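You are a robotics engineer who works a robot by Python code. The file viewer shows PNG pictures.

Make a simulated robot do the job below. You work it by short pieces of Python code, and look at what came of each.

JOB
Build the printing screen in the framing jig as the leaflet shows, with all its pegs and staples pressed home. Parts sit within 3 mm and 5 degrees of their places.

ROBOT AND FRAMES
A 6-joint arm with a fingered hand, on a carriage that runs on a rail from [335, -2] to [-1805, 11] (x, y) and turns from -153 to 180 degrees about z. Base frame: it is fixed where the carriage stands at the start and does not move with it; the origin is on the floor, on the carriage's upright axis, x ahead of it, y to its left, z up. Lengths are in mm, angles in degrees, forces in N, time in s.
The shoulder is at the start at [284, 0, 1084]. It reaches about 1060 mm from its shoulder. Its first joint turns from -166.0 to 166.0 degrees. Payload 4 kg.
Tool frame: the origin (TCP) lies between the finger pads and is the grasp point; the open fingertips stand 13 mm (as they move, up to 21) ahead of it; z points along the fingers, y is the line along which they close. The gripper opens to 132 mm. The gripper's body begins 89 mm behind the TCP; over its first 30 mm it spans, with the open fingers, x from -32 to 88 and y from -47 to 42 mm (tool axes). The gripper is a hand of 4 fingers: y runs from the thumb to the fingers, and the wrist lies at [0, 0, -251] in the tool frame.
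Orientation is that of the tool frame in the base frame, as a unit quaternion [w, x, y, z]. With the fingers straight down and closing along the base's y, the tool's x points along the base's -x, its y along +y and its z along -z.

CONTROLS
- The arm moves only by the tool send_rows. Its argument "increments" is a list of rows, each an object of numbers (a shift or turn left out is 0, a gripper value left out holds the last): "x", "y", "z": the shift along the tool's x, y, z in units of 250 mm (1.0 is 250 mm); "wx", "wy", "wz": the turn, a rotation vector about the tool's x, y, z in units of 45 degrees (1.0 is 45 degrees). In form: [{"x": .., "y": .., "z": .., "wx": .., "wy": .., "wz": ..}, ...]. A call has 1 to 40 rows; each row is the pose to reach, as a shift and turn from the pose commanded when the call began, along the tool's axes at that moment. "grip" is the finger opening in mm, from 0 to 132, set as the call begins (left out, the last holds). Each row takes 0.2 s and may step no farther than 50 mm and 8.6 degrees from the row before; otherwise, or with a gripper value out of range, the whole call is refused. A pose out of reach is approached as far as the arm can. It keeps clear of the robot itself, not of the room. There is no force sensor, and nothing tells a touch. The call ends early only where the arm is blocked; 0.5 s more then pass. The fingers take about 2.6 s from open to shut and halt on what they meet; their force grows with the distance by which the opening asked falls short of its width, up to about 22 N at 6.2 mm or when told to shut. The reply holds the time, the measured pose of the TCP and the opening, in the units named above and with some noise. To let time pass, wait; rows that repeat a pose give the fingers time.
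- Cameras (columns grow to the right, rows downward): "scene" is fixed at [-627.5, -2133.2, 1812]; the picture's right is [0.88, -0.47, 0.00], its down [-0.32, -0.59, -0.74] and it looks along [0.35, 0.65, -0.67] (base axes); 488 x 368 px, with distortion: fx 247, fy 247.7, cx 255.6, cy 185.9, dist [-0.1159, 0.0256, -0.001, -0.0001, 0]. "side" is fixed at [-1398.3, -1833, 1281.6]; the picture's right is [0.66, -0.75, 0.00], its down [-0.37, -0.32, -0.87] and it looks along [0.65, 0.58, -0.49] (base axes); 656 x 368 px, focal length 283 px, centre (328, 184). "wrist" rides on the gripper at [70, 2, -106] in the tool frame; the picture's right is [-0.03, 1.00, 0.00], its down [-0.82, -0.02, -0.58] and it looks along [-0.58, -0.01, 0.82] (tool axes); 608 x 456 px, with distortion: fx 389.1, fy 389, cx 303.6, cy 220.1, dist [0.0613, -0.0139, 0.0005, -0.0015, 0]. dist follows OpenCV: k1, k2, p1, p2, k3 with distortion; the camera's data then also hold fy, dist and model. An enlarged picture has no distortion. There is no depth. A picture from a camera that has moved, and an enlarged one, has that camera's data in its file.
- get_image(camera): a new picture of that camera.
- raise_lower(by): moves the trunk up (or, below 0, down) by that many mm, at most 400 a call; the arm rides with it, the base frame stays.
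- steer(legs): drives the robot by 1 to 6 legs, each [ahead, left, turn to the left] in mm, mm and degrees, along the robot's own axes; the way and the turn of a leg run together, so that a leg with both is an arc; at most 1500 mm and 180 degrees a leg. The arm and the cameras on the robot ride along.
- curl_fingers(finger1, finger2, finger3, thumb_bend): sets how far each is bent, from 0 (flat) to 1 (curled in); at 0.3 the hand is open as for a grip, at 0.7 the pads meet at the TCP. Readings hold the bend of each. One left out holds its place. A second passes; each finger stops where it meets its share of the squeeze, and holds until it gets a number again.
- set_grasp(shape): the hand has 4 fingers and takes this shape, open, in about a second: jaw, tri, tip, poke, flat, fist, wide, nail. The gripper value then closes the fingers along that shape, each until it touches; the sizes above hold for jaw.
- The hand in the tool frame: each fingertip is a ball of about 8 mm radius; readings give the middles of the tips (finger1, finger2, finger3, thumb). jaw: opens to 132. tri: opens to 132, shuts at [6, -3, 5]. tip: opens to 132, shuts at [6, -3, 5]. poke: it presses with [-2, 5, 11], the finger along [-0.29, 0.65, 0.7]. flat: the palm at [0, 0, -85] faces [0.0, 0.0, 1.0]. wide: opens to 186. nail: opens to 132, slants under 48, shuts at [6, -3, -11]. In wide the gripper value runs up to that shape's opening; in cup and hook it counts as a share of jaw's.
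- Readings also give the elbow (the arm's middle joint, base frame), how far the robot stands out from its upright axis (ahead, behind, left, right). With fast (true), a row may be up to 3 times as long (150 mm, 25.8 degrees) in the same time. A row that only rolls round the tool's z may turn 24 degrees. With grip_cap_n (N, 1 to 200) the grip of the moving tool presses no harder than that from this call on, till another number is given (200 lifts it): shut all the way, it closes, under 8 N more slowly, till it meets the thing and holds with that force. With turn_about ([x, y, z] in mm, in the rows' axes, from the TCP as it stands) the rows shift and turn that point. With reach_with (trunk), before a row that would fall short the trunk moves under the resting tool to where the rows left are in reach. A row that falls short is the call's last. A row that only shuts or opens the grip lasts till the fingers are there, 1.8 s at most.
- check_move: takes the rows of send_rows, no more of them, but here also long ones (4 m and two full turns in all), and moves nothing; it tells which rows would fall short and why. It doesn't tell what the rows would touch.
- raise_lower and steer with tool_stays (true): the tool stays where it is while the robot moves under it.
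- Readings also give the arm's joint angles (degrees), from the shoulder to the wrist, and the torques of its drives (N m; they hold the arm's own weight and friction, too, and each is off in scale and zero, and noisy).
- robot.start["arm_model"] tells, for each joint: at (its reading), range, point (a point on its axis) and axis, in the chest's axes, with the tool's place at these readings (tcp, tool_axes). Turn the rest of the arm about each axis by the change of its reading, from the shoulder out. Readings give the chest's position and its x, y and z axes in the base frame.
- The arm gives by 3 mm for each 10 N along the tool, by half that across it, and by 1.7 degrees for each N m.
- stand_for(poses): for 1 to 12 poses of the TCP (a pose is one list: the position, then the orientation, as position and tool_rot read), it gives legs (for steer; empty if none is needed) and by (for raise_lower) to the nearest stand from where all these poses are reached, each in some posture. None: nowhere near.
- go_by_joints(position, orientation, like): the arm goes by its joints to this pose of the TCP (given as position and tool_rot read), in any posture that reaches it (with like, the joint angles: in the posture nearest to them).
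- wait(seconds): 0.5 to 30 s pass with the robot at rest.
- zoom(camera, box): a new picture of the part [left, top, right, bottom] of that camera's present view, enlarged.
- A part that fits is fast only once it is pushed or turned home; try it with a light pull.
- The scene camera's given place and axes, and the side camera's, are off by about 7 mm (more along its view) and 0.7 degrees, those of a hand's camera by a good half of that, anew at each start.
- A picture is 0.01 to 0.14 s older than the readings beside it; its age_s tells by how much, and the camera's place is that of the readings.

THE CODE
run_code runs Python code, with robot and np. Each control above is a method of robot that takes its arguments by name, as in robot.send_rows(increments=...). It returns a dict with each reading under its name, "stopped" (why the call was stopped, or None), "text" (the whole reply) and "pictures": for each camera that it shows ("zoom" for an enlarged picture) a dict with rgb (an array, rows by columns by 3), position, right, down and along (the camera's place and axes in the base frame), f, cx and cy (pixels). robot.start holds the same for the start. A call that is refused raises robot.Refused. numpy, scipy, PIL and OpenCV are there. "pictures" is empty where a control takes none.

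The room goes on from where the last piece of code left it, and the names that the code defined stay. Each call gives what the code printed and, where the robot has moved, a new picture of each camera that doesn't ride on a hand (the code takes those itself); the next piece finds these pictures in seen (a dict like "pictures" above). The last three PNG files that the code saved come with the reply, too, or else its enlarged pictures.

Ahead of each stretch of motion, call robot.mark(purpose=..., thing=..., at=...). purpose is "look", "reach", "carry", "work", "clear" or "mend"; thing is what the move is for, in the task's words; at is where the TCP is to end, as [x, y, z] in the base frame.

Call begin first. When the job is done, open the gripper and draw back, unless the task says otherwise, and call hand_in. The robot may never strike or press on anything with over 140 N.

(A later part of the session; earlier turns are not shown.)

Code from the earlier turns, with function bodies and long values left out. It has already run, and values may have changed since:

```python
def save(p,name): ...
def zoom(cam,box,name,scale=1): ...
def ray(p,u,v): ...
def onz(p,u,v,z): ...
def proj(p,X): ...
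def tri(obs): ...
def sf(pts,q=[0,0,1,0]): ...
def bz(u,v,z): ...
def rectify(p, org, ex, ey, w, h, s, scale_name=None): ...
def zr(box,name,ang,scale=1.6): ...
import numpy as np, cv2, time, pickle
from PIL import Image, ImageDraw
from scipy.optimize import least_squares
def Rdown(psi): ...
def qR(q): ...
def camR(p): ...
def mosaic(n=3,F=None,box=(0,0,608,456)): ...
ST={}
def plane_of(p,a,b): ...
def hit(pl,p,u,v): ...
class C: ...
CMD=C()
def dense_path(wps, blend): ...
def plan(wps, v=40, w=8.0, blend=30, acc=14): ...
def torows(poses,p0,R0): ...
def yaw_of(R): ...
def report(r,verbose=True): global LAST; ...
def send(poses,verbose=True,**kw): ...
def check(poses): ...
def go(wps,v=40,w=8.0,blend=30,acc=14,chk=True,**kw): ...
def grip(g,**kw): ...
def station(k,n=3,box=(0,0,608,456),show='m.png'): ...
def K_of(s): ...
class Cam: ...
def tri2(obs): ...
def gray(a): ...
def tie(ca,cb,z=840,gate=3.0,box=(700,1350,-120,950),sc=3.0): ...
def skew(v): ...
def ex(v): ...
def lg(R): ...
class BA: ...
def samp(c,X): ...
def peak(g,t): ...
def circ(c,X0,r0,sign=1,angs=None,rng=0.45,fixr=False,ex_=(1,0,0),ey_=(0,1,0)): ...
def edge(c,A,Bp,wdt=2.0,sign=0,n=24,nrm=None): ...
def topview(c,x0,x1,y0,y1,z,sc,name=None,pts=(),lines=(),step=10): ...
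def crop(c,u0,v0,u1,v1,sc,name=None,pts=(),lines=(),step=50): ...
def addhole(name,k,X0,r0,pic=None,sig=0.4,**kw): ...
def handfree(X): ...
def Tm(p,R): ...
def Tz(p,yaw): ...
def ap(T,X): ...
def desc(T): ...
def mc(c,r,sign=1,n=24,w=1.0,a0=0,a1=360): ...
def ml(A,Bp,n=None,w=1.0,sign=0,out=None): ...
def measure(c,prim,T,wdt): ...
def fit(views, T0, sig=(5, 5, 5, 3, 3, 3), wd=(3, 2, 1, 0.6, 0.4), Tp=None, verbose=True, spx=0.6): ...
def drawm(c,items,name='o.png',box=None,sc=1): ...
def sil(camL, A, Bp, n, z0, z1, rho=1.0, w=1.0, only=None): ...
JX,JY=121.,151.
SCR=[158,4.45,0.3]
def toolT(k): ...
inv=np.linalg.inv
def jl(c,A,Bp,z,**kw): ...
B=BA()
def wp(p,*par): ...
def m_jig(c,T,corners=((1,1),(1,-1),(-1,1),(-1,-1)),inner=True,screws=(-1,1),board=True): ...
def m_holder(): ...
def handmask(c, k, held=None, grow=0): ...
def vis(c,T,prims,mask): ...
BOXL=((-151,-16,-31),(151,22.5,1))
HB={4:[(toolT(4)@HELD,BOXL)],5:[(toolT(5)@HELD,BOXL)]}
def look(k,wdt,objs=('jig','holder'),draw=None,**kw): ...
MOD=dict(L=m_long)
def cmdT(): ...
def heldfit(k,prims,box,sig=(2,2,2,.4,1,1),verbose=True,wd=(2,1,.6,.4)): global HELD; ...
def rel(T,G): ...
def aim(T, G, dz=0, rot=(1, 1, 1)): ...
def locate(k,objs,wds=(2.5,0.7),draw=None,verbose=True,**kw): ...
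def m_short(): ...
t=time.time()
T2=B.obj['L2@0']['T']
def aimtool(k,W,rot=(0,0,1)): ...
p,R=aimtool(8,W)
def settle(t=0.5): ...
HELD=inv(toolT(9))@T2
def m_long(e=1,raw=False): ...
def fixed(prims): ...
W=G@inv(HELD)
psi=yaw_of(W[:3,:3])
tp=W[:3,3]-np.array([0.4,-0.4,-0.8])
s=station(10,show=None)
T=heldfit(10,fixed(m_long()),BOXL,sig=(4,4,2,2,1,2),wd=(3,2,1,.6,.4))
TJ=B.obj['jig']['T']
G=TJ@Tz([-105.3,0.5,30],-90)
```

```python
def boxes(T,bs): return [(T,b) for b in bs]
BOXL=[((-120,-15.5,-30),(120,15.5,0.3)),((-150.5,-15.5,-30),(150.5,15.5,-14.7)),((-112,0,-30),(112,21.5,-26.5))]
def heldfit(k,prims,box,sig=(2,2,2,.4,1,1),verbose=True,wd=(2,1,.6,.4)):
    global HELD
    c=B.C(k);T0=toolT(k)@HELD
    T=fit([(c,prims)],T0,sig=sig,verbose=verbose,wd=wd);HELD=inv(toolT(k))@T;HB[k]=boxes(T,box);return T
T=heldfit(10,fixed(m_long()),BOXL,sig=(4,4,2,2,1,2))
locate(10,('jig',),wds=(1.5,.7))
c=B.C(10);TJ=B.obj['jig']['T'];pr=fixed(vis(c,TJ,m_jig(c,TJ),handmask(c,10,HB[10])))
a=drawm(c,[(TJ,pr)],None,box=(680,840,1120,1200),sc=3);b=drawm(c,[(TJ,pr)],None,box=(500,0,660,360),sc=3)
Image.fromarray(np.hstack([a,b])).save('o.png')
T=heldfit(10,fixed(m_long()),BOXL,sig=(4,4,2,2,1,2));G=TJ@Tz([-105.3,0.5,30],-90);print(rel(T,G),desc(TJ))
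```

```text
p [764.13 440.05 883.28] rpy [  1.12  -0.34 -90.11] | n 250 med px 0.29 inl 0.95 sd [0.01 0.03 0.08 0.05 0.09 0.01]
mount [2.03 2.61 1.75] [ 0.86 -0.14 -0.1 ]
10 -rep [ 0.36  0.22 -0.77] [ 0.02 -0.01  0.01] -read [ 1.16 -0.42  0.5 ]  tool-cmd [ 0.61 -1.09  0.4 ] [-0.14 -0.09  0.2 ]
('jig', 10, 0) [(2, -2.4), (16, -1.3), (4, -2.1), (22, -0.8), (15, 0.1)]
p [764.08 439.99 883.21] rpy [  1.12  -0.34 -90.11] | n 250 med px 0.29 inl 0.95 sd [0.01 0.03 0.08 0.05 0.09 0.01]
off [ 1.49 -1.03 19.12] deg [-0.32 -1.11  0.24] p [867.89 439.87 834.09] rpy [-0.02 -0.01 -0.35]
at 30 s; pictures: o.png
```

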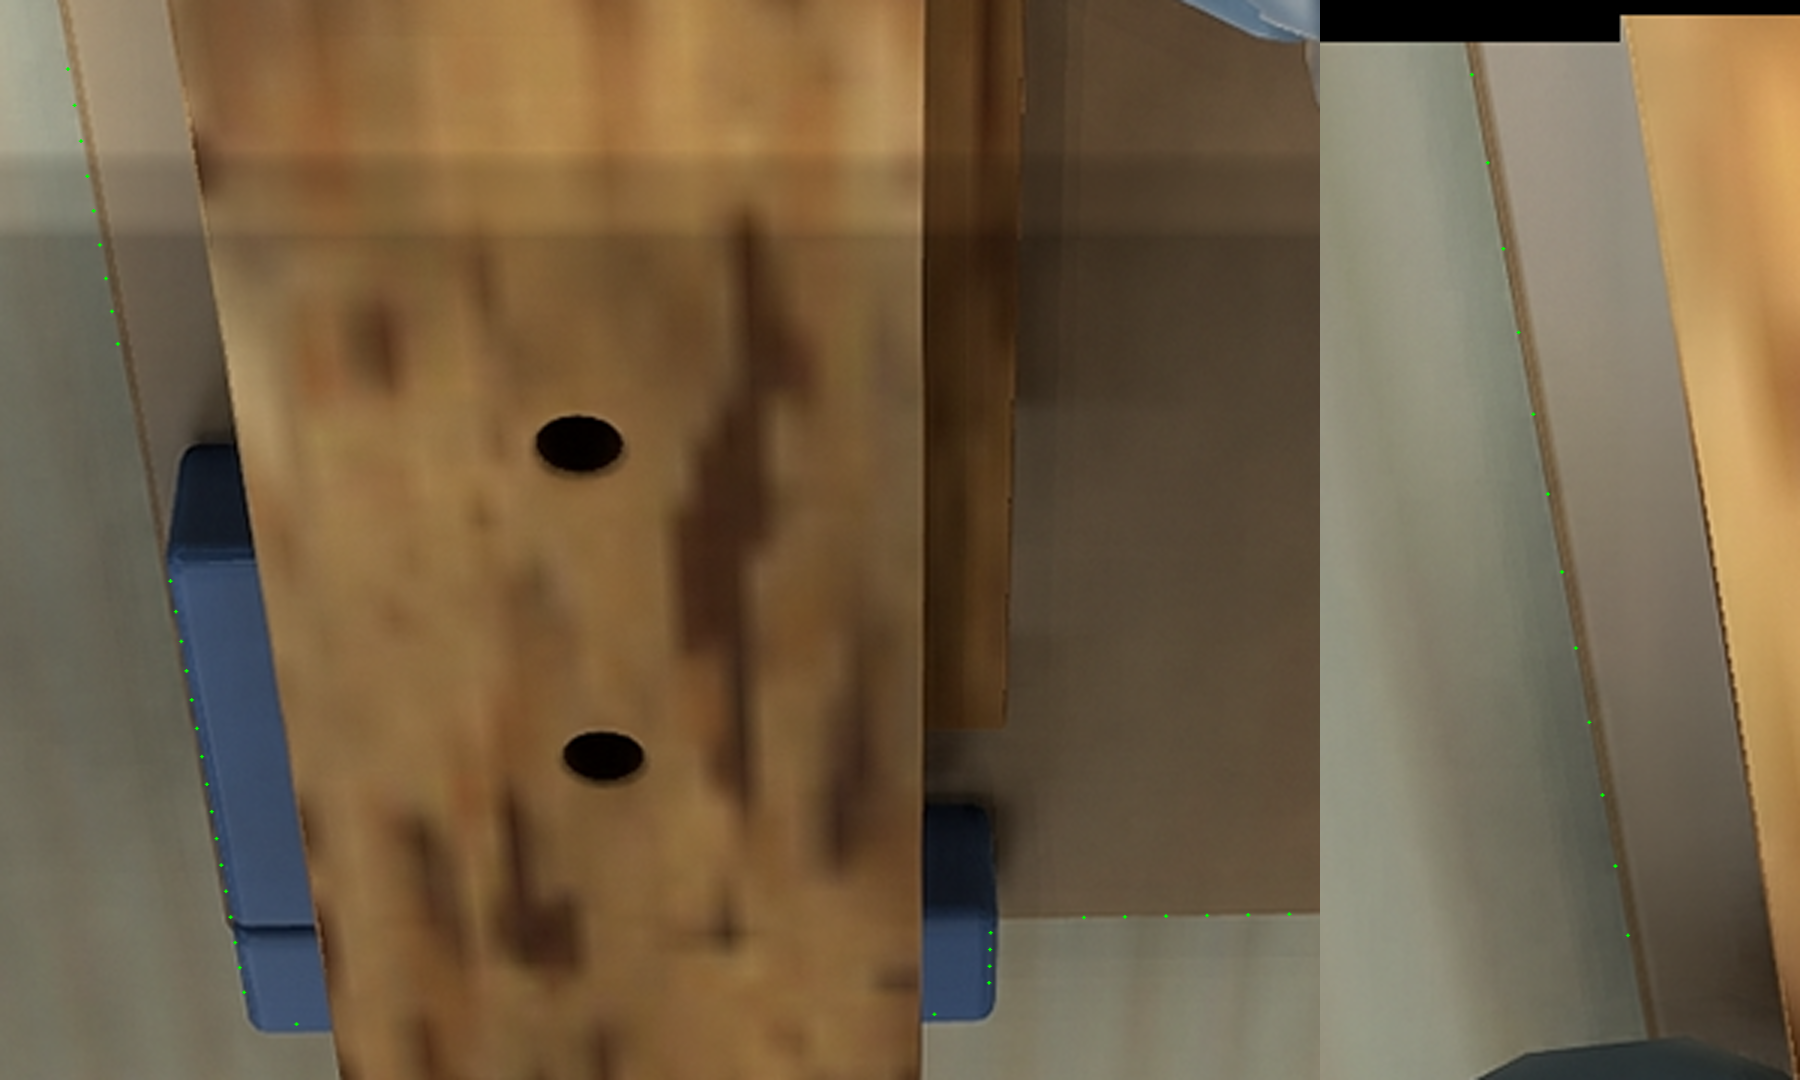

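```python
def m_jig(c,T,corners=((1,1),(1,-1),(-1,1),(-1,-1)),inner=True,screws=(-1,1),board=True):
    camL=ap(np.linalg.inv(T),c.p);pr=[]
    for sx,sy in corners:
        S=np.array([sx,sy])
        L=[((JX-38,JY+12),(JX+10,JY+12),(0,1)),((JX+12,JY-38),(JX+12,JY+10),(1,0)),((JX-40,JY+2),(JX-40,JY+10),(-1,0)),((JX+2,JY-40),(JX+10,JY-40),(0,-1))]
        if inner: L+=[((JX-38,JY),(JX-10,JY),(0,-1)),((JX,JY-38),(JX,JY-10),(-1,0))]
        for i_,(A,Bp,n) in enumerate(L):
            q=sil(camL,S*A,S*Bp,S*n,0,10)
            par=[('jc',(sx,sy,0)),('je' if i_ in (2,3) else 'jw',(sx*n[0],sy*n[1],0))]
            if q['X'][0,2]>5: par.append(('jh',(0,0,1)))
            pr.append(wp(q,*par))
    for sy in screws: pr.append(wp(mc((0,sy*SCR[0],SCR[2]),SCR[1],sign=1,w=.5),('scr',(0,sy,0))))
    if board:
        for s_ in (1,-1):
            for q,pn,v in ((sil(camL,(s_*137,-105),(s_*137,105),(s_,0),-12,0,only='top',w=.7),'bx',(s_,0,0)),(sil(camL,(-75,s_*167),(75,s_*167),(0,s_),-12,0,only='top',w=.7),'by',(0,s_,0))):
                if q: pr.append(wp(q,(pn,v)))
    return pr
B.par['jh']=[0,1.];B.par['jw']=[0,.3]
for k in (4,5,6,7): HB[k]=boxes(HB[k][0][0],BOXL)
for wdt in (1.2,.7):
    for k in range(1,11): look(k,wdt,('jig',))
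    B.solve(it=7,verbose=wdt<1)
for key,rr in B.eres.items():
    if key[0]=='jig': print(key,[(len(r),round(float(np.median(r)),1)) if len(r) else None for r in rr])
B.show()
T=heldfit(10,fixed(m_long()),BOXL,sig=(4,4,2,2,1,2));TJ=B.obj['jig']['T'];G=TJ@Tz([-105.3,0.5,30],-90);print(rel(T,G),desc(TJ))
HELDx=HELD.copy();HELD=inv(toolT(7))@TJ@Tz([105.3,0.8,30],90);T1=heldfit(7,fixed(m_long()),BOXL);HELD=HELDx;print(rel(T1,TJ@Tz([105,0,30],90)))
```

```text
obs 1052 median e 0.23 outl 63 mount t [2.09 2.56 1.69] +- [0.24 1.44 2.02] r [ 0.86 -0.17 -0.12] +- [0.03 0.05 0.07]
levels {'bartop': 851.98}
par {'jc': 0.37, 'scr': 1.14, 'bx': -0.1, 'by': 0.07, 'hw': 0.03, 'hl': 0.24, 'je': 0.44, 'sr': 0.34, 'sw': -0.11, 'lw': -0.15, 'lz': -1.77, 'sh': -0.39, 'jh': 0.2, 'jw': 0.1}
('jig', 1, 0) [(16, -0.0), (16, -0.2), (4, -0.2), (4, 0.1), (9, -0.1), (9, -0.7), (16, 0.7), (16, -0.6), (4, 0.3), (4, 0.9), (9, 0.5), (9, -0.4), (24, -0.0), (70, -0.2), (8, 0.0), (38, -0.0)]
('jig', 2, 0) [(16, 1.0), (16, -0.4), (4, 0.7), (4, 1.3), (9, 0.5), (9, -0.4), (24, 0.4), (17, -0.5)]
('jig', 3, 0) [(13, -0.1), (9, 0.4), (3, 1.4)]
('jig', 4, 0) [(16, 0.1), (2, -0.0)]
('jig', 5, 0) [(4, -0.1), (10, 0.1)]
('jig', 6, 0) [(3, 0.1), (16, -0.1), (4, -0.2), (22, 0.0), (13, 0.0)]
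('jig', 7, 0) [(16, 0.1), (16, -1.8), (4, -0.1), (2, -0.3), (23, 0.2), (11, -0.2)]
('jig', 8, 0) [(20, 0.2)]
('jig', 9, 0) []
('jig', 10, 0) [(2, -0.2), (16, -1.1), (4, -0.6), (21, 0.8), (15, 0.1)]
0 -rep [0.27 0.55 0.32] [ 0.01 -0.05  0.  ] -read [-0.14 -0.92  0.08] 
1 -rep [-0.2   0.11  0.06] [-0.03  0.01  0.08] -read [ 0.68 -0.01  1.35]  tool-cmd [-0.14 -0.4   0.35] [0.01 0.01 0.05]
2 -rep [-1.16 -0.34 -0.08] [-0.01 -0.01 -0.05] -read [-0.01 -0.19  0.09]  tool-cmd [ 0.89 -1.59 -1.51] [ 0.01  0.03 -0.06]
3 -rep [ 0.4   0.32 -0.23] [0.06 0.05 0.02] -read [ 0.11 -0.33 -0.63]  tool-cmd [-0.09 -0.33 -0.93] [-0.01  0.16 -0.08]
4 -rep [-0.45  0.33 -0.04] [-0.    0.01 -0.02] -read [ 0.09 -1.1  -0.52]  tool-cmd [ 1.79 -2.2  -0.22] [ 0.03  0.15 -0.07]
5 -rep [-0.88  1.15 -0.25] [0.01 0.04 0.01] -read [-0.08 -1.98 -0.77]  tool-cmd [-0.35 -0.51  0.38] [ 0.31  0.03 -0.12]
6 -rep [-0.04  0.25 -0.59] [ 0.04  0.   -0.03] -read [0.62 0.48 1.66]  tool-cmd [-0.34 -0.13 -2.39] [ 0.08  0.06 -0.04]
7 -rep [-0.01  0.67 -0.12] [ 0.03 -0.    0.01] -read [ 0.53 -0.26  0.66]  tool-cmd [-0.39  0.42 -0.79] [0.11 0.02 0.12]
8 -rep [0.4  0.32 0.73] [-0.07  0.03 -0.01] -read [ 0.87 -1.16 -0.05]  tool-cmd [ 1.28 -0.8   0.01] [0.26 0.22 0.13]
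9 -rep [-1.06  0.84 -0.37] [0.01 0.03 0.  ] -read [ 0.04 -1.41  0.44]  tool-cmd [ 0.4  -0.02 -0.42] [ 0.18  0.15 -0.14]
10 -rep [ 0.35  0.27 -1.01] [ 0.03 -0.01  0.01] -read [ 1.15 -0.36  0.25]  tool-cmd [ 0.59 -1.03  0.15] [-0.13 -0.09  0.2 ]
p [764.07 440.13 882.99] rpy [  1.09  -0.33 -90.12] | n 250 med px 0.29 inl 0.95 sd [0.01 0.03 0.08 0.05 0.09 0.01]
off [ 1.45 -0.8  18.87] deg [-0.33 -1.1   0.23] p [867.92 439.81 834.11] rpy [-0.01  0.   -0.34]
p [973.04 439.52 863.86] rpy [-0.26 -0.04 89.8 ] | n 260 med px 0.28 inl 0.92 sd [0.01 0.03 0.07 0.04 0.08 0.01]
off [ 0.12  0.34 -0.24] deg [ 0.05 -0.26  0.14]
at 30 s; pictures: none, as the robot has not moved
```

```python
p1,R=aim(T,G,13);p2,R=aim(T,G,-1.5)
r=go([(p1,R),(p2,R)],v=[4,4],blend=2)
s=station(11,show=None);B.add_station(11,s);HB[11]=boxes(toolT(11)@HELD,BOXL)
locate(11,('jig',),draw='m.png')
T=heldfit(11,fixed(m_long()),BOXL,sig=(4,4,2,2,1,2),wd=(3,2,1,.6,.4));TJ=B.obj['jig']['T'];G=TJ@Tz([-105.3,0.5,30],-90);print(rel(T,G),desc(HELD))
```

```text
t 31.9 cmd [767.4 442.7 857.9] yaw -91.06 | dp [0.2 0.2 8.6] dr [ 0.33 -0.13 -0.07] | w 32.1 stopped None chest [509.9, 194.4, 1083.8] 
   tips [[18.4, 14.0, 3.5], [-17.7, 14.6, 4.1], [-17.2, -25.4, 4.3], [18.0, -25.1, 3.4]] 
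   q [0.0, 22.6, 0.0, 138.4, 3.5, 19.5, 40.9] tau [0.06, -5.17, 0.11, -0.85, -0.23, -0.44, 0.04]
cam in cmd tool [  68.55    2.77 -116.66] [-0.07  0.25 -0.11]
mount [2.   2.49 1.9 ] [ 0.86 -0.17 -0.11]
11 -rep [-0.98  0.23 -0.51] [0.01 0.02 0.01] -read [ 0.54 -0.74  1.05]  tool-cmd [ 0.72 -0.52  9.6 ] [ 0.26 -0.06  0.12]
('jig', 11, 0) [(3, 0.1), (16, -0.3), (4, -0.3), (24, 0.6), (12, -0.0)]
p [762.7  441.39 873.5 ] rpy [ -0.52   0.01 -90.48] | n 252 med px 0.28 inl 0.94 sd [0.01 0.03 0.07 0.05 0.09 0.01]
off [-0.06  0.39  9.66] deg [ 0.03  0.51 -0.13] p [-0.8  -5.53 -5.86] rpy [-179.47    0.56  179.54]
at 32 s; pictures: scene, side, m.png
```

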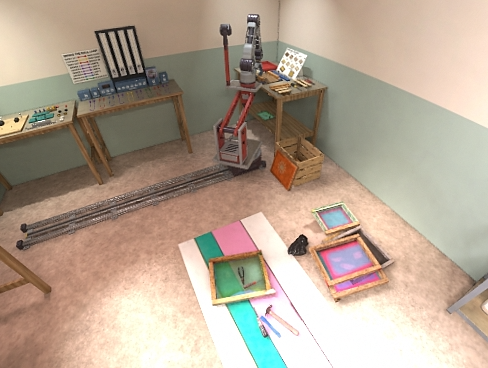

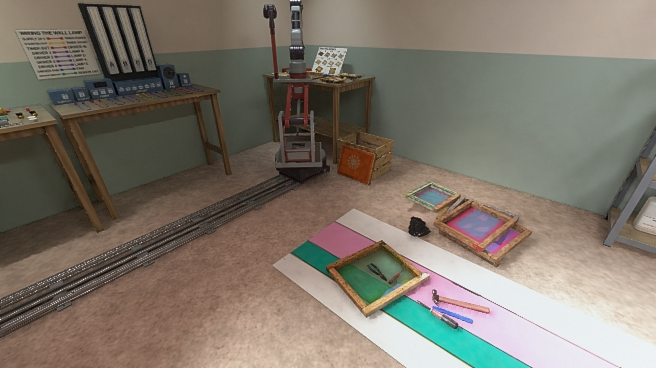

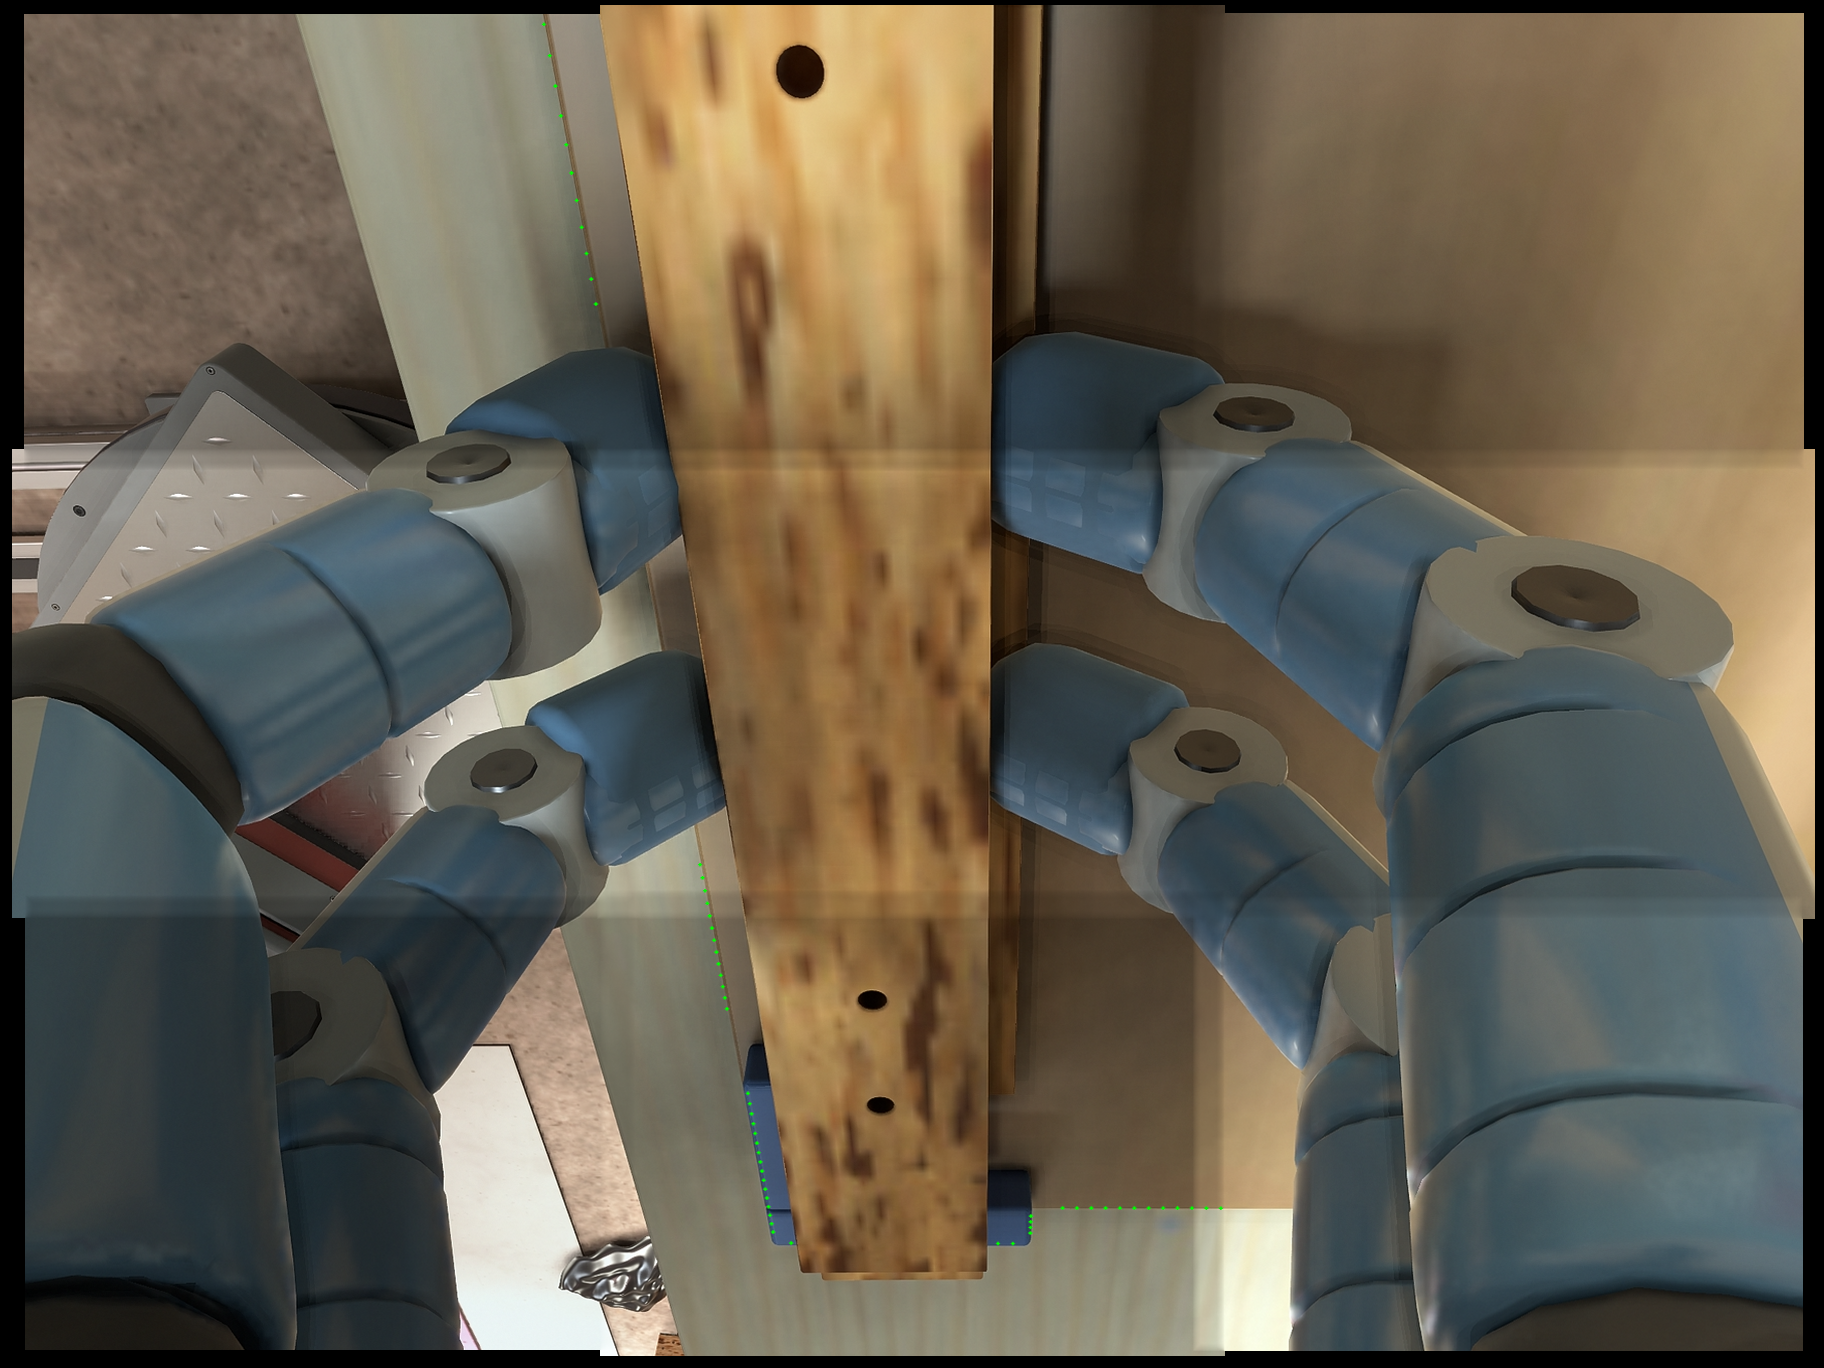

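```python
robot.mark(purpose='mend',thing='second long frame bar',at=[768.7,441.8,863])
Rn=ex(np.radians([0,0,0.1]))@CMD.R
p0=CMD.p.copy()
r=go([([p0[0],p0[1],870.5],CMD.R),([p0[0]+1.6,p0[1]-0.8,871.0],Rn),([p0[0]+1.6,p0[1]-0.8,863.0],Rn)],v=[5,2,3],blend=0.5)
s=station(12,show=None);B.add_station(12,s);HB[12]=boxes(toolT(12)@HELD,BOXL)
locate(12,('jig',),draw='m.png')
T=heldfit(12,fixed(m_long()),BOXL,sig=(4,4,2,2,1,2),wd=(3,2,1,.6,.4));TJ=B.obj['jig']['T'];G=TJ@Tz([-105.,0.,30],-90);print(rel(T,G),desc(HELD))
```

```text
t 33.5 cmd [769.  441.9 863. ] yaw -90.96 | dp [-1.9  0.  -0.8] dr [ 0.01 -0.13 -0.01] | w 31.9 stopped None chest [510.5, 194.8, 1083.5] 
   tips [[18.4, 14.0, 3.5], [-18.0, 15.1, 4.1], [-17.2, -25.4, 4.3], [18.0, -25.1, 3.4]] 
   q [-0.2, 23.2, 0.0, 138.6, 2.8, 18.7, 41.7] tau [-0.42, -16.05, 0.22, -3.96, 0.1, 0.11, 0.04]
cam in cmd tool [  68.04    0.4  -105.76] [-0.17  0.03 -0.01]
mount [2.01 2.47 1.87] [ 0.86 -0.18 -0.1 ]
12 -rep [-0.37  0.7  -0.11] [ 0.01  0.01 -0.  ] -read [ 0.71 -0.89  0.21]  tool-cmd [-1.21 -0.87 -0.59] [ 0.04 -0.15  0.  ]
('jig', 12, 0) [(3, 0.2), (16, -0.1), (4, 0.2), (2, 1.5), (25, 0.5), (12, -0.0)]
p [762.49 440.28 867.11] rpy [ -0.55   0.08 -90.33] | n 251 med px 0.30 inl 0.96 sd [0.01 0.03 0.07 0.05 0.09 0.01]
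off [-0.54 -0.2   3.25] deg [0.1  0.55 0.02] p [-0.79 -5.39 -4.61] rpy [-179.61    0.27  179.37]
at 34 s; pictures: scene, side, m.png
```

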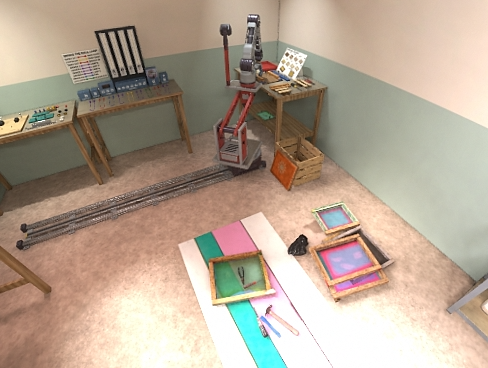

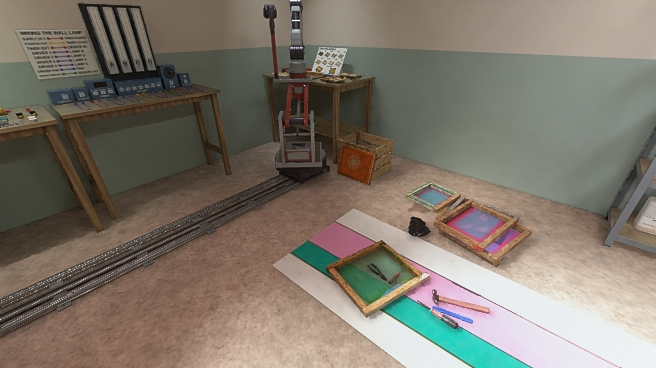

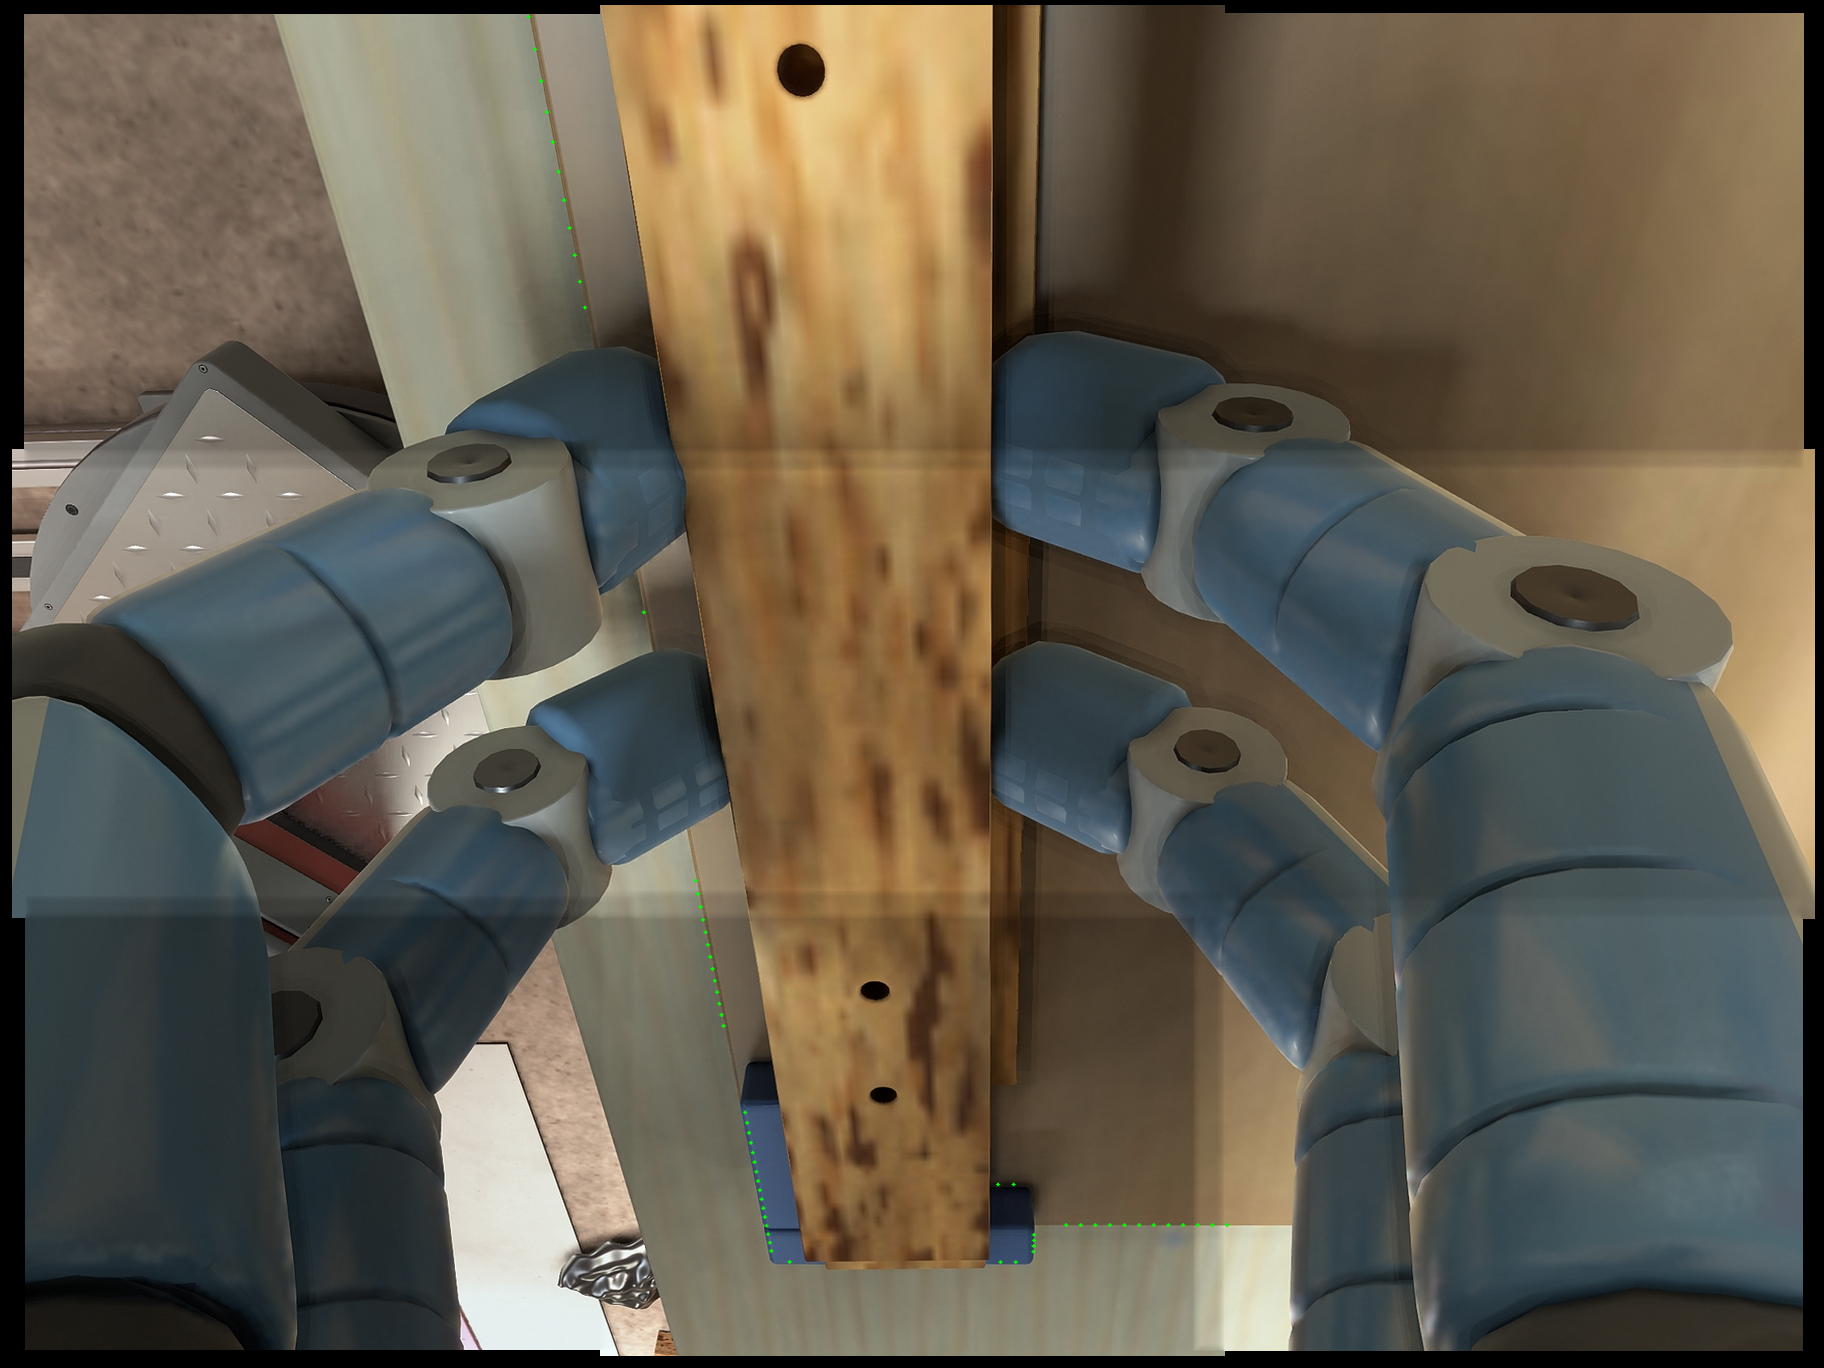

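```python
robot.mark(purpose='carry',thing='second long frame bar',at=[769.3,442.2,858.6])
r=go([(CMD.p+[0.4,0.4,-4.2],CMD.R)],v=2.5)
s=station(13,show=None);B.add_station(13,s);HB[13]=boxes(toolT(13)@HELD,BOXL)
locate(13,('jig',))
T=heldfit(13,fixed(m_long()),BOXL,sig=(4,4,2,2,1,2),wd=(3,2,1,.6,.4));TJ=B.obj['jig']['T'];G=TJ@Tz([-105.,0.,30],-90);print(rel(T,G),desc(HELD))
AM=robot.start['arm_model'];JI=[0,1,3,4,5,6]
CH=Tz([510.5,194.8,1083.5],43.2)
def fk(q):
    T=np.eye(4)
    for j,a in zip(JI,q):
        R=ex(np.array(AM['axis'][j])/np.linalg.norm(AM['axis'][j])*np.radians(a-AM['at'][j]));p=np.array(AM['point'][j]);T=T@Tm(p-R@p,R)
    return CH@T@Tm(AM['tcp'],Rdown(0))
def ik(T,q0):
    def f(q):
        F=fk(q);return np.r_[F[:3,3]-T[:3,3],200*lg(F[:3,:3]@T[:3,:3].T)]
    return least_squares(f,q0).x
prev=None
for k in range(1,14):
    if 'joint angles' not in ST[k]['read']: continue
    qr=np.array(ST[k]['read']['joint angles'])[JI];qc=ik(Tm(*ST[k]['cmd']),qr);qt=ik(toolT(k),qr)
    print(k,'dq_cmd',(qc-prev).round(1) if prev is not None else '', '\n    true-cmd',(qt-qc).round(2),' read-cmd',(qr-qc).round(2));prev=qc
```

```text
t 34.3 cmd [769.4 442.3 858.8] yaw -90.96 | dp [-1.1 -0.4  0.9] dr [ 0.01 -0.13 -0.01] | w 31.9 stopped None chest [510.4, 194.7, 1083.6] 
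   tips [[18.4, 14.0, 3.5], [-18.2, 14.1, 4.0], [-17.2, -25.4, 4.3], [18.0, -25.1, 3.4]] 
   q [-0.1, 23.8, 0.0, 138.5, 3.0, 18.2, 41.5] tau [-1.81, -16.08, 0.16, -5.07, 0.09, -0.36, 0.12]
cam in cmd tool [  68.96    1.38 -106.18] [-0.14 -0.01  0.07]
mount [1.96 2.38 1.93] [ 0.87 -0.19 -0.09]
13 -rep [-0.8   0.27  0.12] [0.03 0.02 0.03] -read [ 0.36 -0.06 -0.84]  tool-cmd [-0.76 -0.44  0.06] [ 0.02 -0.12 -0.04]
('jig', 13, 0) [(16, -0.0), (16, -0.2), (4, -0.1), (2, 2.8), (25, 0.3), (11, 0.0)]
p [763.2  441.09 863.58] rpy [ -0.44  -0.06 -90.4 ] | n 252 med px 0.32 inl 0.97 sd [0.01 0.03 0.07 0.05 0.09 0.01]
off [ 0.12  0.62 -0.21] deg [-0.05  0.43 -0.03] p [-0.83 -5.53 -4.63] rpy [-179.46    0.4   179.4 ]
2 dq_cmd  
    true-cmd [ 0.27  0.25 -0.02  0.02 -0.21 -0.23]  read-cmd [ 0.01  0.35  0.16  0.01 -0.4   0.09]
3 dq_cmd [  0.2  17.6   7.7  -0.  -25.3  -0.7] 
    true-cmd [ 0.05  0.19 -0.08  0.02  0.05  0.02]  read-cmd [-0.25  0.35 -0.05 -0.07 -0.09  0.39]
4 dq_cmd [ 0.2  6.   0.5 -0.  -6.5 -0.3] 
    true-cmd [ 0.41  0.18 -0.36  0.17  0.33 -0.5 ]  read-cmd [ 0.08  0.21 -0.23 -0.07  0.13  0.15]
5 dq_cmd [-22.2   3.6 -29.7   0.   26.1 -67.1] 
    true-cmd [ 0.17 -0.14  0.19  0.44 -0.16 -0.37]  read-cmd [ 0.05  0.02  0.14  0.31 -0.25 -0.04]
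6 dq_cmd [ 0.   5.7  0.9 -0.4 -6.5  0.1] 
    true-cmd [ 0.05  0.21  0.09  0.17 -0.29 -0.13]  read-cmd [-0.08  0.37  0.11  0.15 -0.4   0.07]
7 dq_cmd [ 0.   1.4  0.1 -0.  -1.5  0.2] 
    true-cmd [-0.    0.05  0.07  0.18 -0.16 -0.25]  read-cmd [-0.12  0.16  0.08  0.17 -0.26 -0.09]
8 dq_cmd [ 31.4 -14.1  26.5   0.4 -12.6  58.6] 
    true-cmd [ 0.27  0.18 -0.39  0.67  0.45 -1.03]  read-cmd [-0.01  0.32 -0.23  0.43  0.12 -0.43]
9 dq_cmd [ 0.1  3.5  0.4 -0.  -4.   0.1] 
    true-cmd [ 0.11  0.14 -0.18  0.57  0.21 -0.52]  read-cmd [-0.18  0.28 -0.05  0.33 -0.02 -0.02]
10 dq_cmd [-47.3  -5.4   1.6   0.    3.8 137.5] 
    true-cmd [ 0.1  -0.02 -0.   -0.47  0.04  0.16]  read-cmd [-0.19  0.21 -0.09 -0.7  -0.02  0.66]
11 dq_cmd [ 0.4  3.3  0.   3.2 -2.7 -3.2] 
    true-cmd [ 0.25 -1.53 -0.01  0.21  1.34 -0.54]  read-cmd [ 0.08 -1.16 -0.21  0.33  1.27 -0.43]
12 dq_cmd [ 0.3 -0.7 -0.2 -0.2  0.9 -0.2] 
    true-cmd [-0.08 -0.06  0.33 -0.2  -0.41  0.26]  read-cmd [-0.39  0.18  0.15 -0.21 -0.44  0.58]
13 dq_cmd [-0.   0.7 -0.   0.1 -0.6 -0.1] 
    true-cmd [-0.08 -0.1   0.21 -0.18 -0.21  0.29]  read-cmd [-0.28  0.09  0.09 -0.11 -0.29  0.48]
at 34 s; pictures: scene, side, 229_zoom.png, 230_zoom.png, 231_zoom.png
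```

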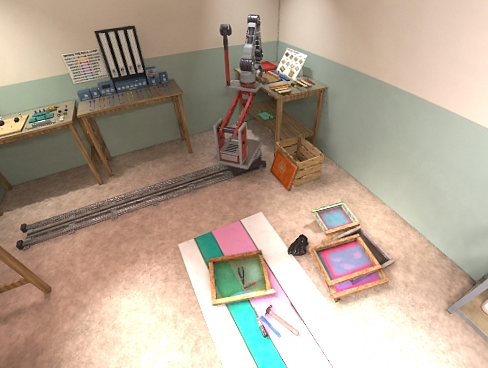

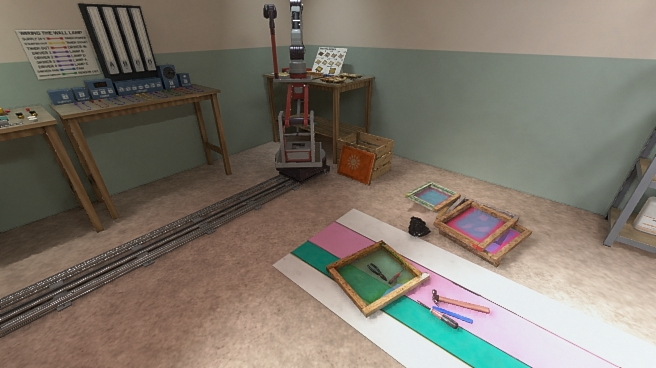

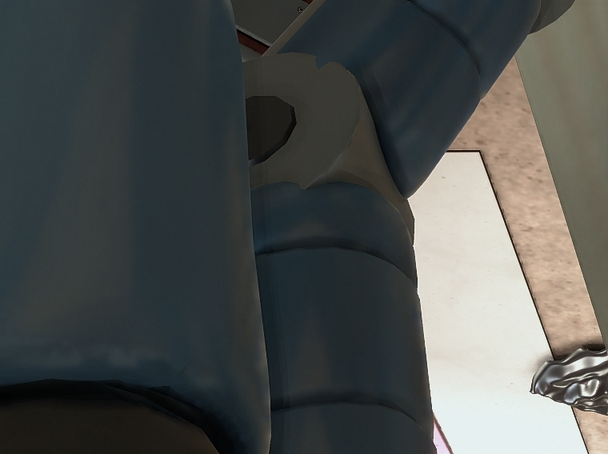

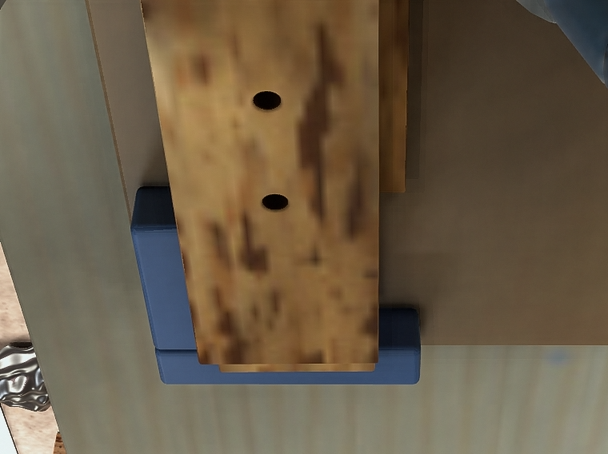

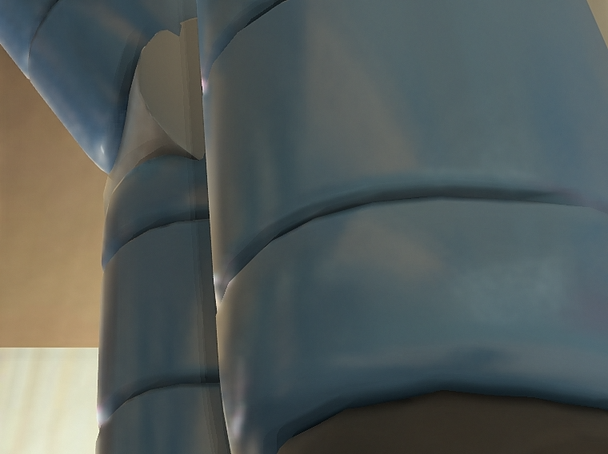

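```python
robot.mark(purpose='carry',thing='second long frame bar',at=[768.3,442,859])
r=go([(CMD.p+[-1.1,-0.3,0.4],CMD.R)],v=2)
s=station(14,show=None);B.add_station(14,s);HB[14]=boxes(toolT(14)@HELD,BOXL)
locate(14,('jig',))
T=heldfit(14,fixed(m_long()),BOXL,sig=(4,4,2,2,1,2),wd=(3,2,1,.6,.4));TJ=B.obj['jig']['T'];G=TJ@Tz([-105.,0.,30],-90);print(rel(T,G),desc(HELD))
Image.fromarray(s['rgb'][::3,::3]).save('m.png')
```

```text
t 34.6 cmd [768.3 442.  859.2] yaw -90.96 | dp [-0.  -0.2  0.6] dr [ 0.01 -0.13 -0.01] | w 31.9 stopped None chest [510.5, 194.8, 1083.6] 
   tips [[18.4, 14.0, 3.5], [-18.2, 14.1, 4.0], [-17.2, -25.4, 4.3], [18.0, -25.1, 3.4]] 
   q [-0.1, 23.8, 0.0, 138.6, 2.9, 18.1, 41.6] tau [-0.44, -16.22, 0.13, -4.37, -0.01, -0.28, 0.05]
cam in cmd tool [  69.27    2.38 -105.8 ] [-0.17 -0.02  0.05]
mount [1.92 2.32 1.96] [ 0.87 -0.19 -0.08]
14 -rep [-0.72  0.23  0.22] [0.02 0.01 0.01] -read [ 0.41 -0.04 -0.81]  tool-cmd [ 0.39 -0.22 -0.21] [-0.   -0.15 -0.04]
('jig', 14, 0) [(16, 0.0), (16, -0.2), (4, -0.1), (2, 2.4), (25, 0.3), (12, 0.0)]
p [763.23 441.06 863.56] rpy [ -0.5   -0.06 -90.41] | n 250 med px 0.30 inl 0.95 sd [0.01 0.03 0.07 0.05 0.09 0.01]
off [ 0.14  0.61 -0.22] deg [-0.05  0.49 -0.03] p [-0.78 -5.54 -4.49] rpy [-179.55    0.38  179.41]
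at 35 s; pictures: scene, side, m.png
```

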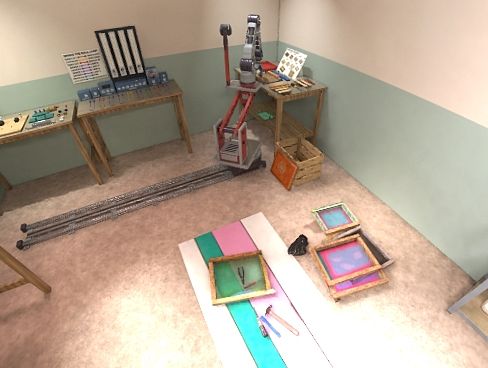

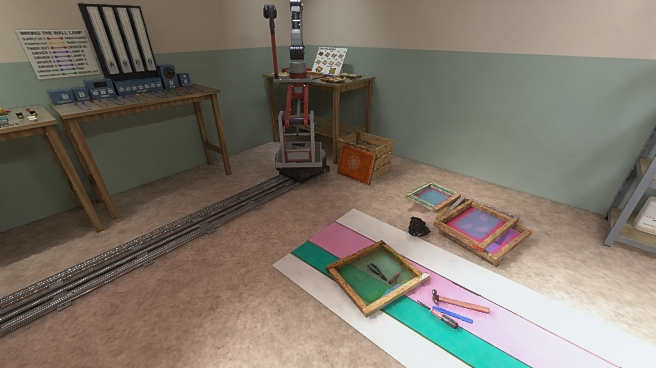

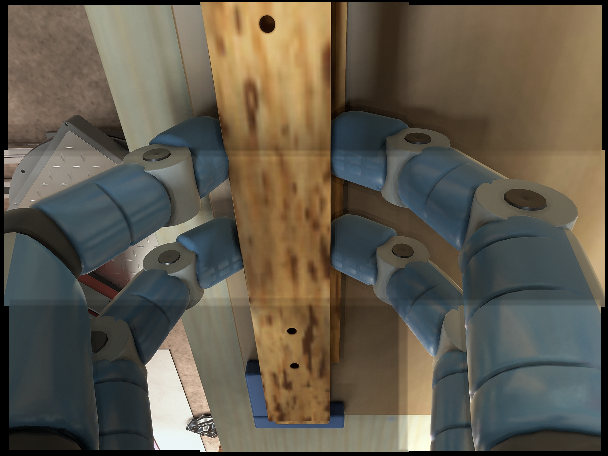

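```python
r=go([(CMD.p+[-1.8,0,0],CMD.R)],v=2)
s=station(15,show=None);B.add_station(15,s);HB[15]=boxes(toolT(15)@HELD,BOXL)
locate(15,('jig',))
T=heldfit(15,fixed(m_long()),BOXL,sig=(4,4,2,2,1,2),wd=(3,2,1,.6,.4));TJ=B.obj['jig']['T'];G=TJ@Tz([-105.,0.,30],-90);print(rel(T,G),desc(HELD))
Image.fromarray(s['rgb'][::3,::3]).save('m.png')
```

```text
t 35.0 cmd [766.5 442.  859.2] yaw -90.96 | dp [ 0.2 -0.5  0. ] dr [ 0.17 -0.13 -0.01] | w 31.9 stopped None chest [510.5, 194.8, 1083.5] 
   tips [[18.4, 14.0, 3.5], [-18.2, 15.5, 3.7], [-17.2, -25.4, 4.3], [18.0, -25.1, 3.4]] 
   q [-0.2, 23.7, 0.0, 138.7, 2.8, 17.9, 41.8] tau [-1.39, -15.46, 0.16, -3.17, 0.02, 0.22, 0.11]
cam in cmd tool [  69.78    3.08 -105.51] [-0.3  -0.01 -0.05]
mount [1.91 2.28 1.97] [ 0.87 -0.19 -0.07]
15 -rep [-0.85 -0.26  0.31] [-0.02  0.01 -0.04] -read [ 1.07  0.22 -0.39]  tool-cmd [ 1.25 -0.26 -0.39] [-0.03 -0.28  0.01]
('jig', 15, 0) [(16, 0.1), (16, -0.1), (4, -0.3), (2, 1.6), (25, 0.2), (12, -0.0)]
p [762.3  441.12 863.32] rpy [ -0.25  -0.13 -90.33] | n 250 med px 0.30 inl 0.95 sd [0.01 0.03 0.07 0.05 0.09 0.01]
off [-0.8   0.68 -0.5 ] deg [-0.11  0.25  0.05] p [-0.67 -5.53 -4.43] rpy [-179.44    0.41  179.38]
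at 35 s; pictures: scene, side, m.png
```

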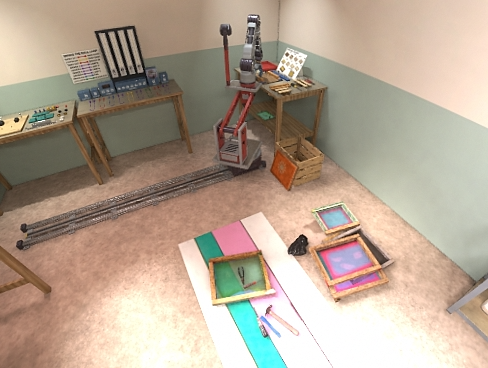

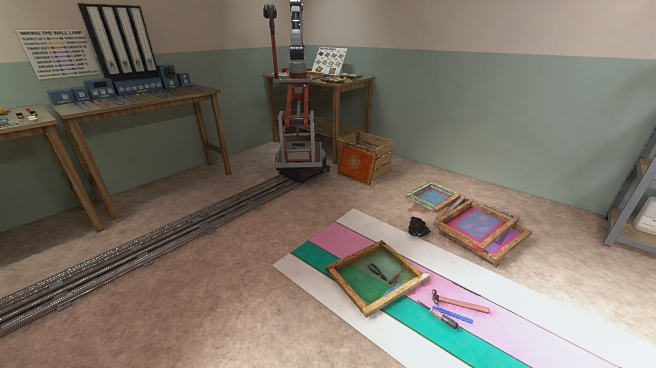

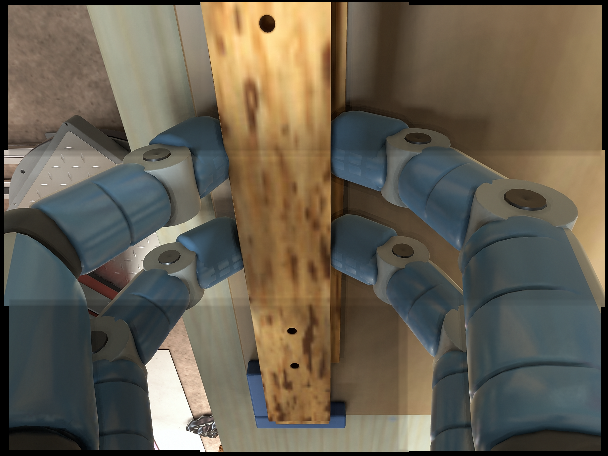

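```python
robot.mark(purpose='clear',thing='second long frame bar',at=list((CMD.p+[0,0,50]).round(1)))
r=grip(54)
s=station(16,show=None);B.add_station(16,s)
B.obj['L2']=dict(T=TJ@Tz([-105.9,0.68,30],-89.95),lev=('bartop',12,0.2));HB[16]=boxes(T,BOXL)
locate(16,('jig',));HB.pop(16);locate(16,('L2',),wds=(1.2,.6))
TJ=B.obj['jig']['T'];print(rel(B.obj['L2']['T'],TJ@Tz([-105.,0.,30],-90)))
TS=B.obj['S1@0']['T'];W=TS@Tm([0,2.0,-3.5],Rdown(180));psi=yaw_of(W[:3,:3]);psi=psi-360 if psi>0 else psi;tp=W[:3,3]-[0.5,-0.3,-0.4];print(tp,psi)
robot.mark(purpose='reach',thing='first short frame bar',at=list(tp.round(1)))
r=go([(CMD.p+[0,0,40],CMD.R)],v=22,verbose=False) if False else None
poses=plan([(CMD.p+[0,0,65],CMD.R),([835,250,955],Rdown(-145)),(tp+[0,0,80],Rdown(psi)),(tp+[0,0,24],Rdown(psi))],v=[22,38,30,14],blend=30)
print(check(poses))
r=send(poses)
s=station(17);B.add_station(17,s)
```

```text
t 36.6 cmd [766.5 442.  859.2] yaw -90.96 | dp [-0.3 -0.8  0. ] dr [ 0.17  0.03 -0.01] | w 55.0 stopped None chest [510.5, 194.8, 1083.5] 
   tips [[17.6, 35.2, 4.9], [-18.3, 34.5, 4.5], [-18.6, -35.2, 5.6], [18.1, -36.0, 4.4]] 
   q [-0.2, 23.7, 0.0, 138.8, 3.1, 18.0, 41.6] tau [-0.86, -15.39, 0.36, -4.07, 0.01, 0.08, 0.07]
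cam in cmd tool [  67.89    2.98 -107.02] [-0.23 -0.05  0.03]
mount [1.89 2.22 1.96] [ 0.87 -0.2  -0.06]
16 -rep [-1.    0.88 -1.05] [ 0.06  0.02 -0.02] -read [ 1.12 -0.18 -0.29]  tool-cmd [ 0.8  -0.97 -0.29] [-0.   -0.21 -0.04]
('jig', 16, 0) [(16, -0.0), (16, -0.1), (4, 0.1), (2, -3.5), (31, 0.2), (13, -0.1)]
mount [1.91 2.24 1.98] [ 0.88 -0.2  -0.06]
16 -rep [-0.93  0.87 -0.9 ] [ 0.08  0.04 -0.03] -read [ 1.16 -0.14 -0.17]  tool-cmd [ 0.83 -0.92 -0.17] [ 0.02 -0.19 -0.05]
('jig', 16, 0) [(16, -0.1), (16, -0.1), (4, -0.0), (2, -3.5), (31, 0.2), (13, -0.1)]
('L2', 16, 0) [(24, 0.0), (24, 0.1), (24, -0.0), (51, 0.5), (59, -0.2), (8, 0.2), (9, 0.0), (54, -0.0)]
off [-0.88  0.42 -0.36] deg [ 0.01 -0.01  0.01]
[850.2  112.53 848.4 ] -180.4062916311931
every row is in reach
fingertips at the last pose, as now bent (base frame): [[868.0, 77.0, 867.0], [832.0, 77.0, 867.0], [833.0, 147.0, 867.0], [869.0, 148.0, 867.0]]
t 40.8 cmd [850.2 112.5 872.4] yaw 179.59 | dp [ 0.9  0.3 -1.7] dr [-0.   -0.11  0.06] | w 54.9 stopped None chest [510.5, 194.8, 1083.5] 
   tips [[17.6, 35.2, 4.9], [-18.3, 34.5, 4.5], [-18.6, -35.2, 5.6], [17.8, -35.4, 5.9]] 
   q [56.5, 21.1, 0.0, 140.2, -0.2, 18.7, 77.3] tau [-1.37, -15.17, 0.17, -3.69, -0.12, 0.02, 0.11]
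cam in cmd tool [  69.82    1.34 -103.7 ] [-0.05  0.05 -0.12]
at 41 s; pictures: scene, side, m.png
```

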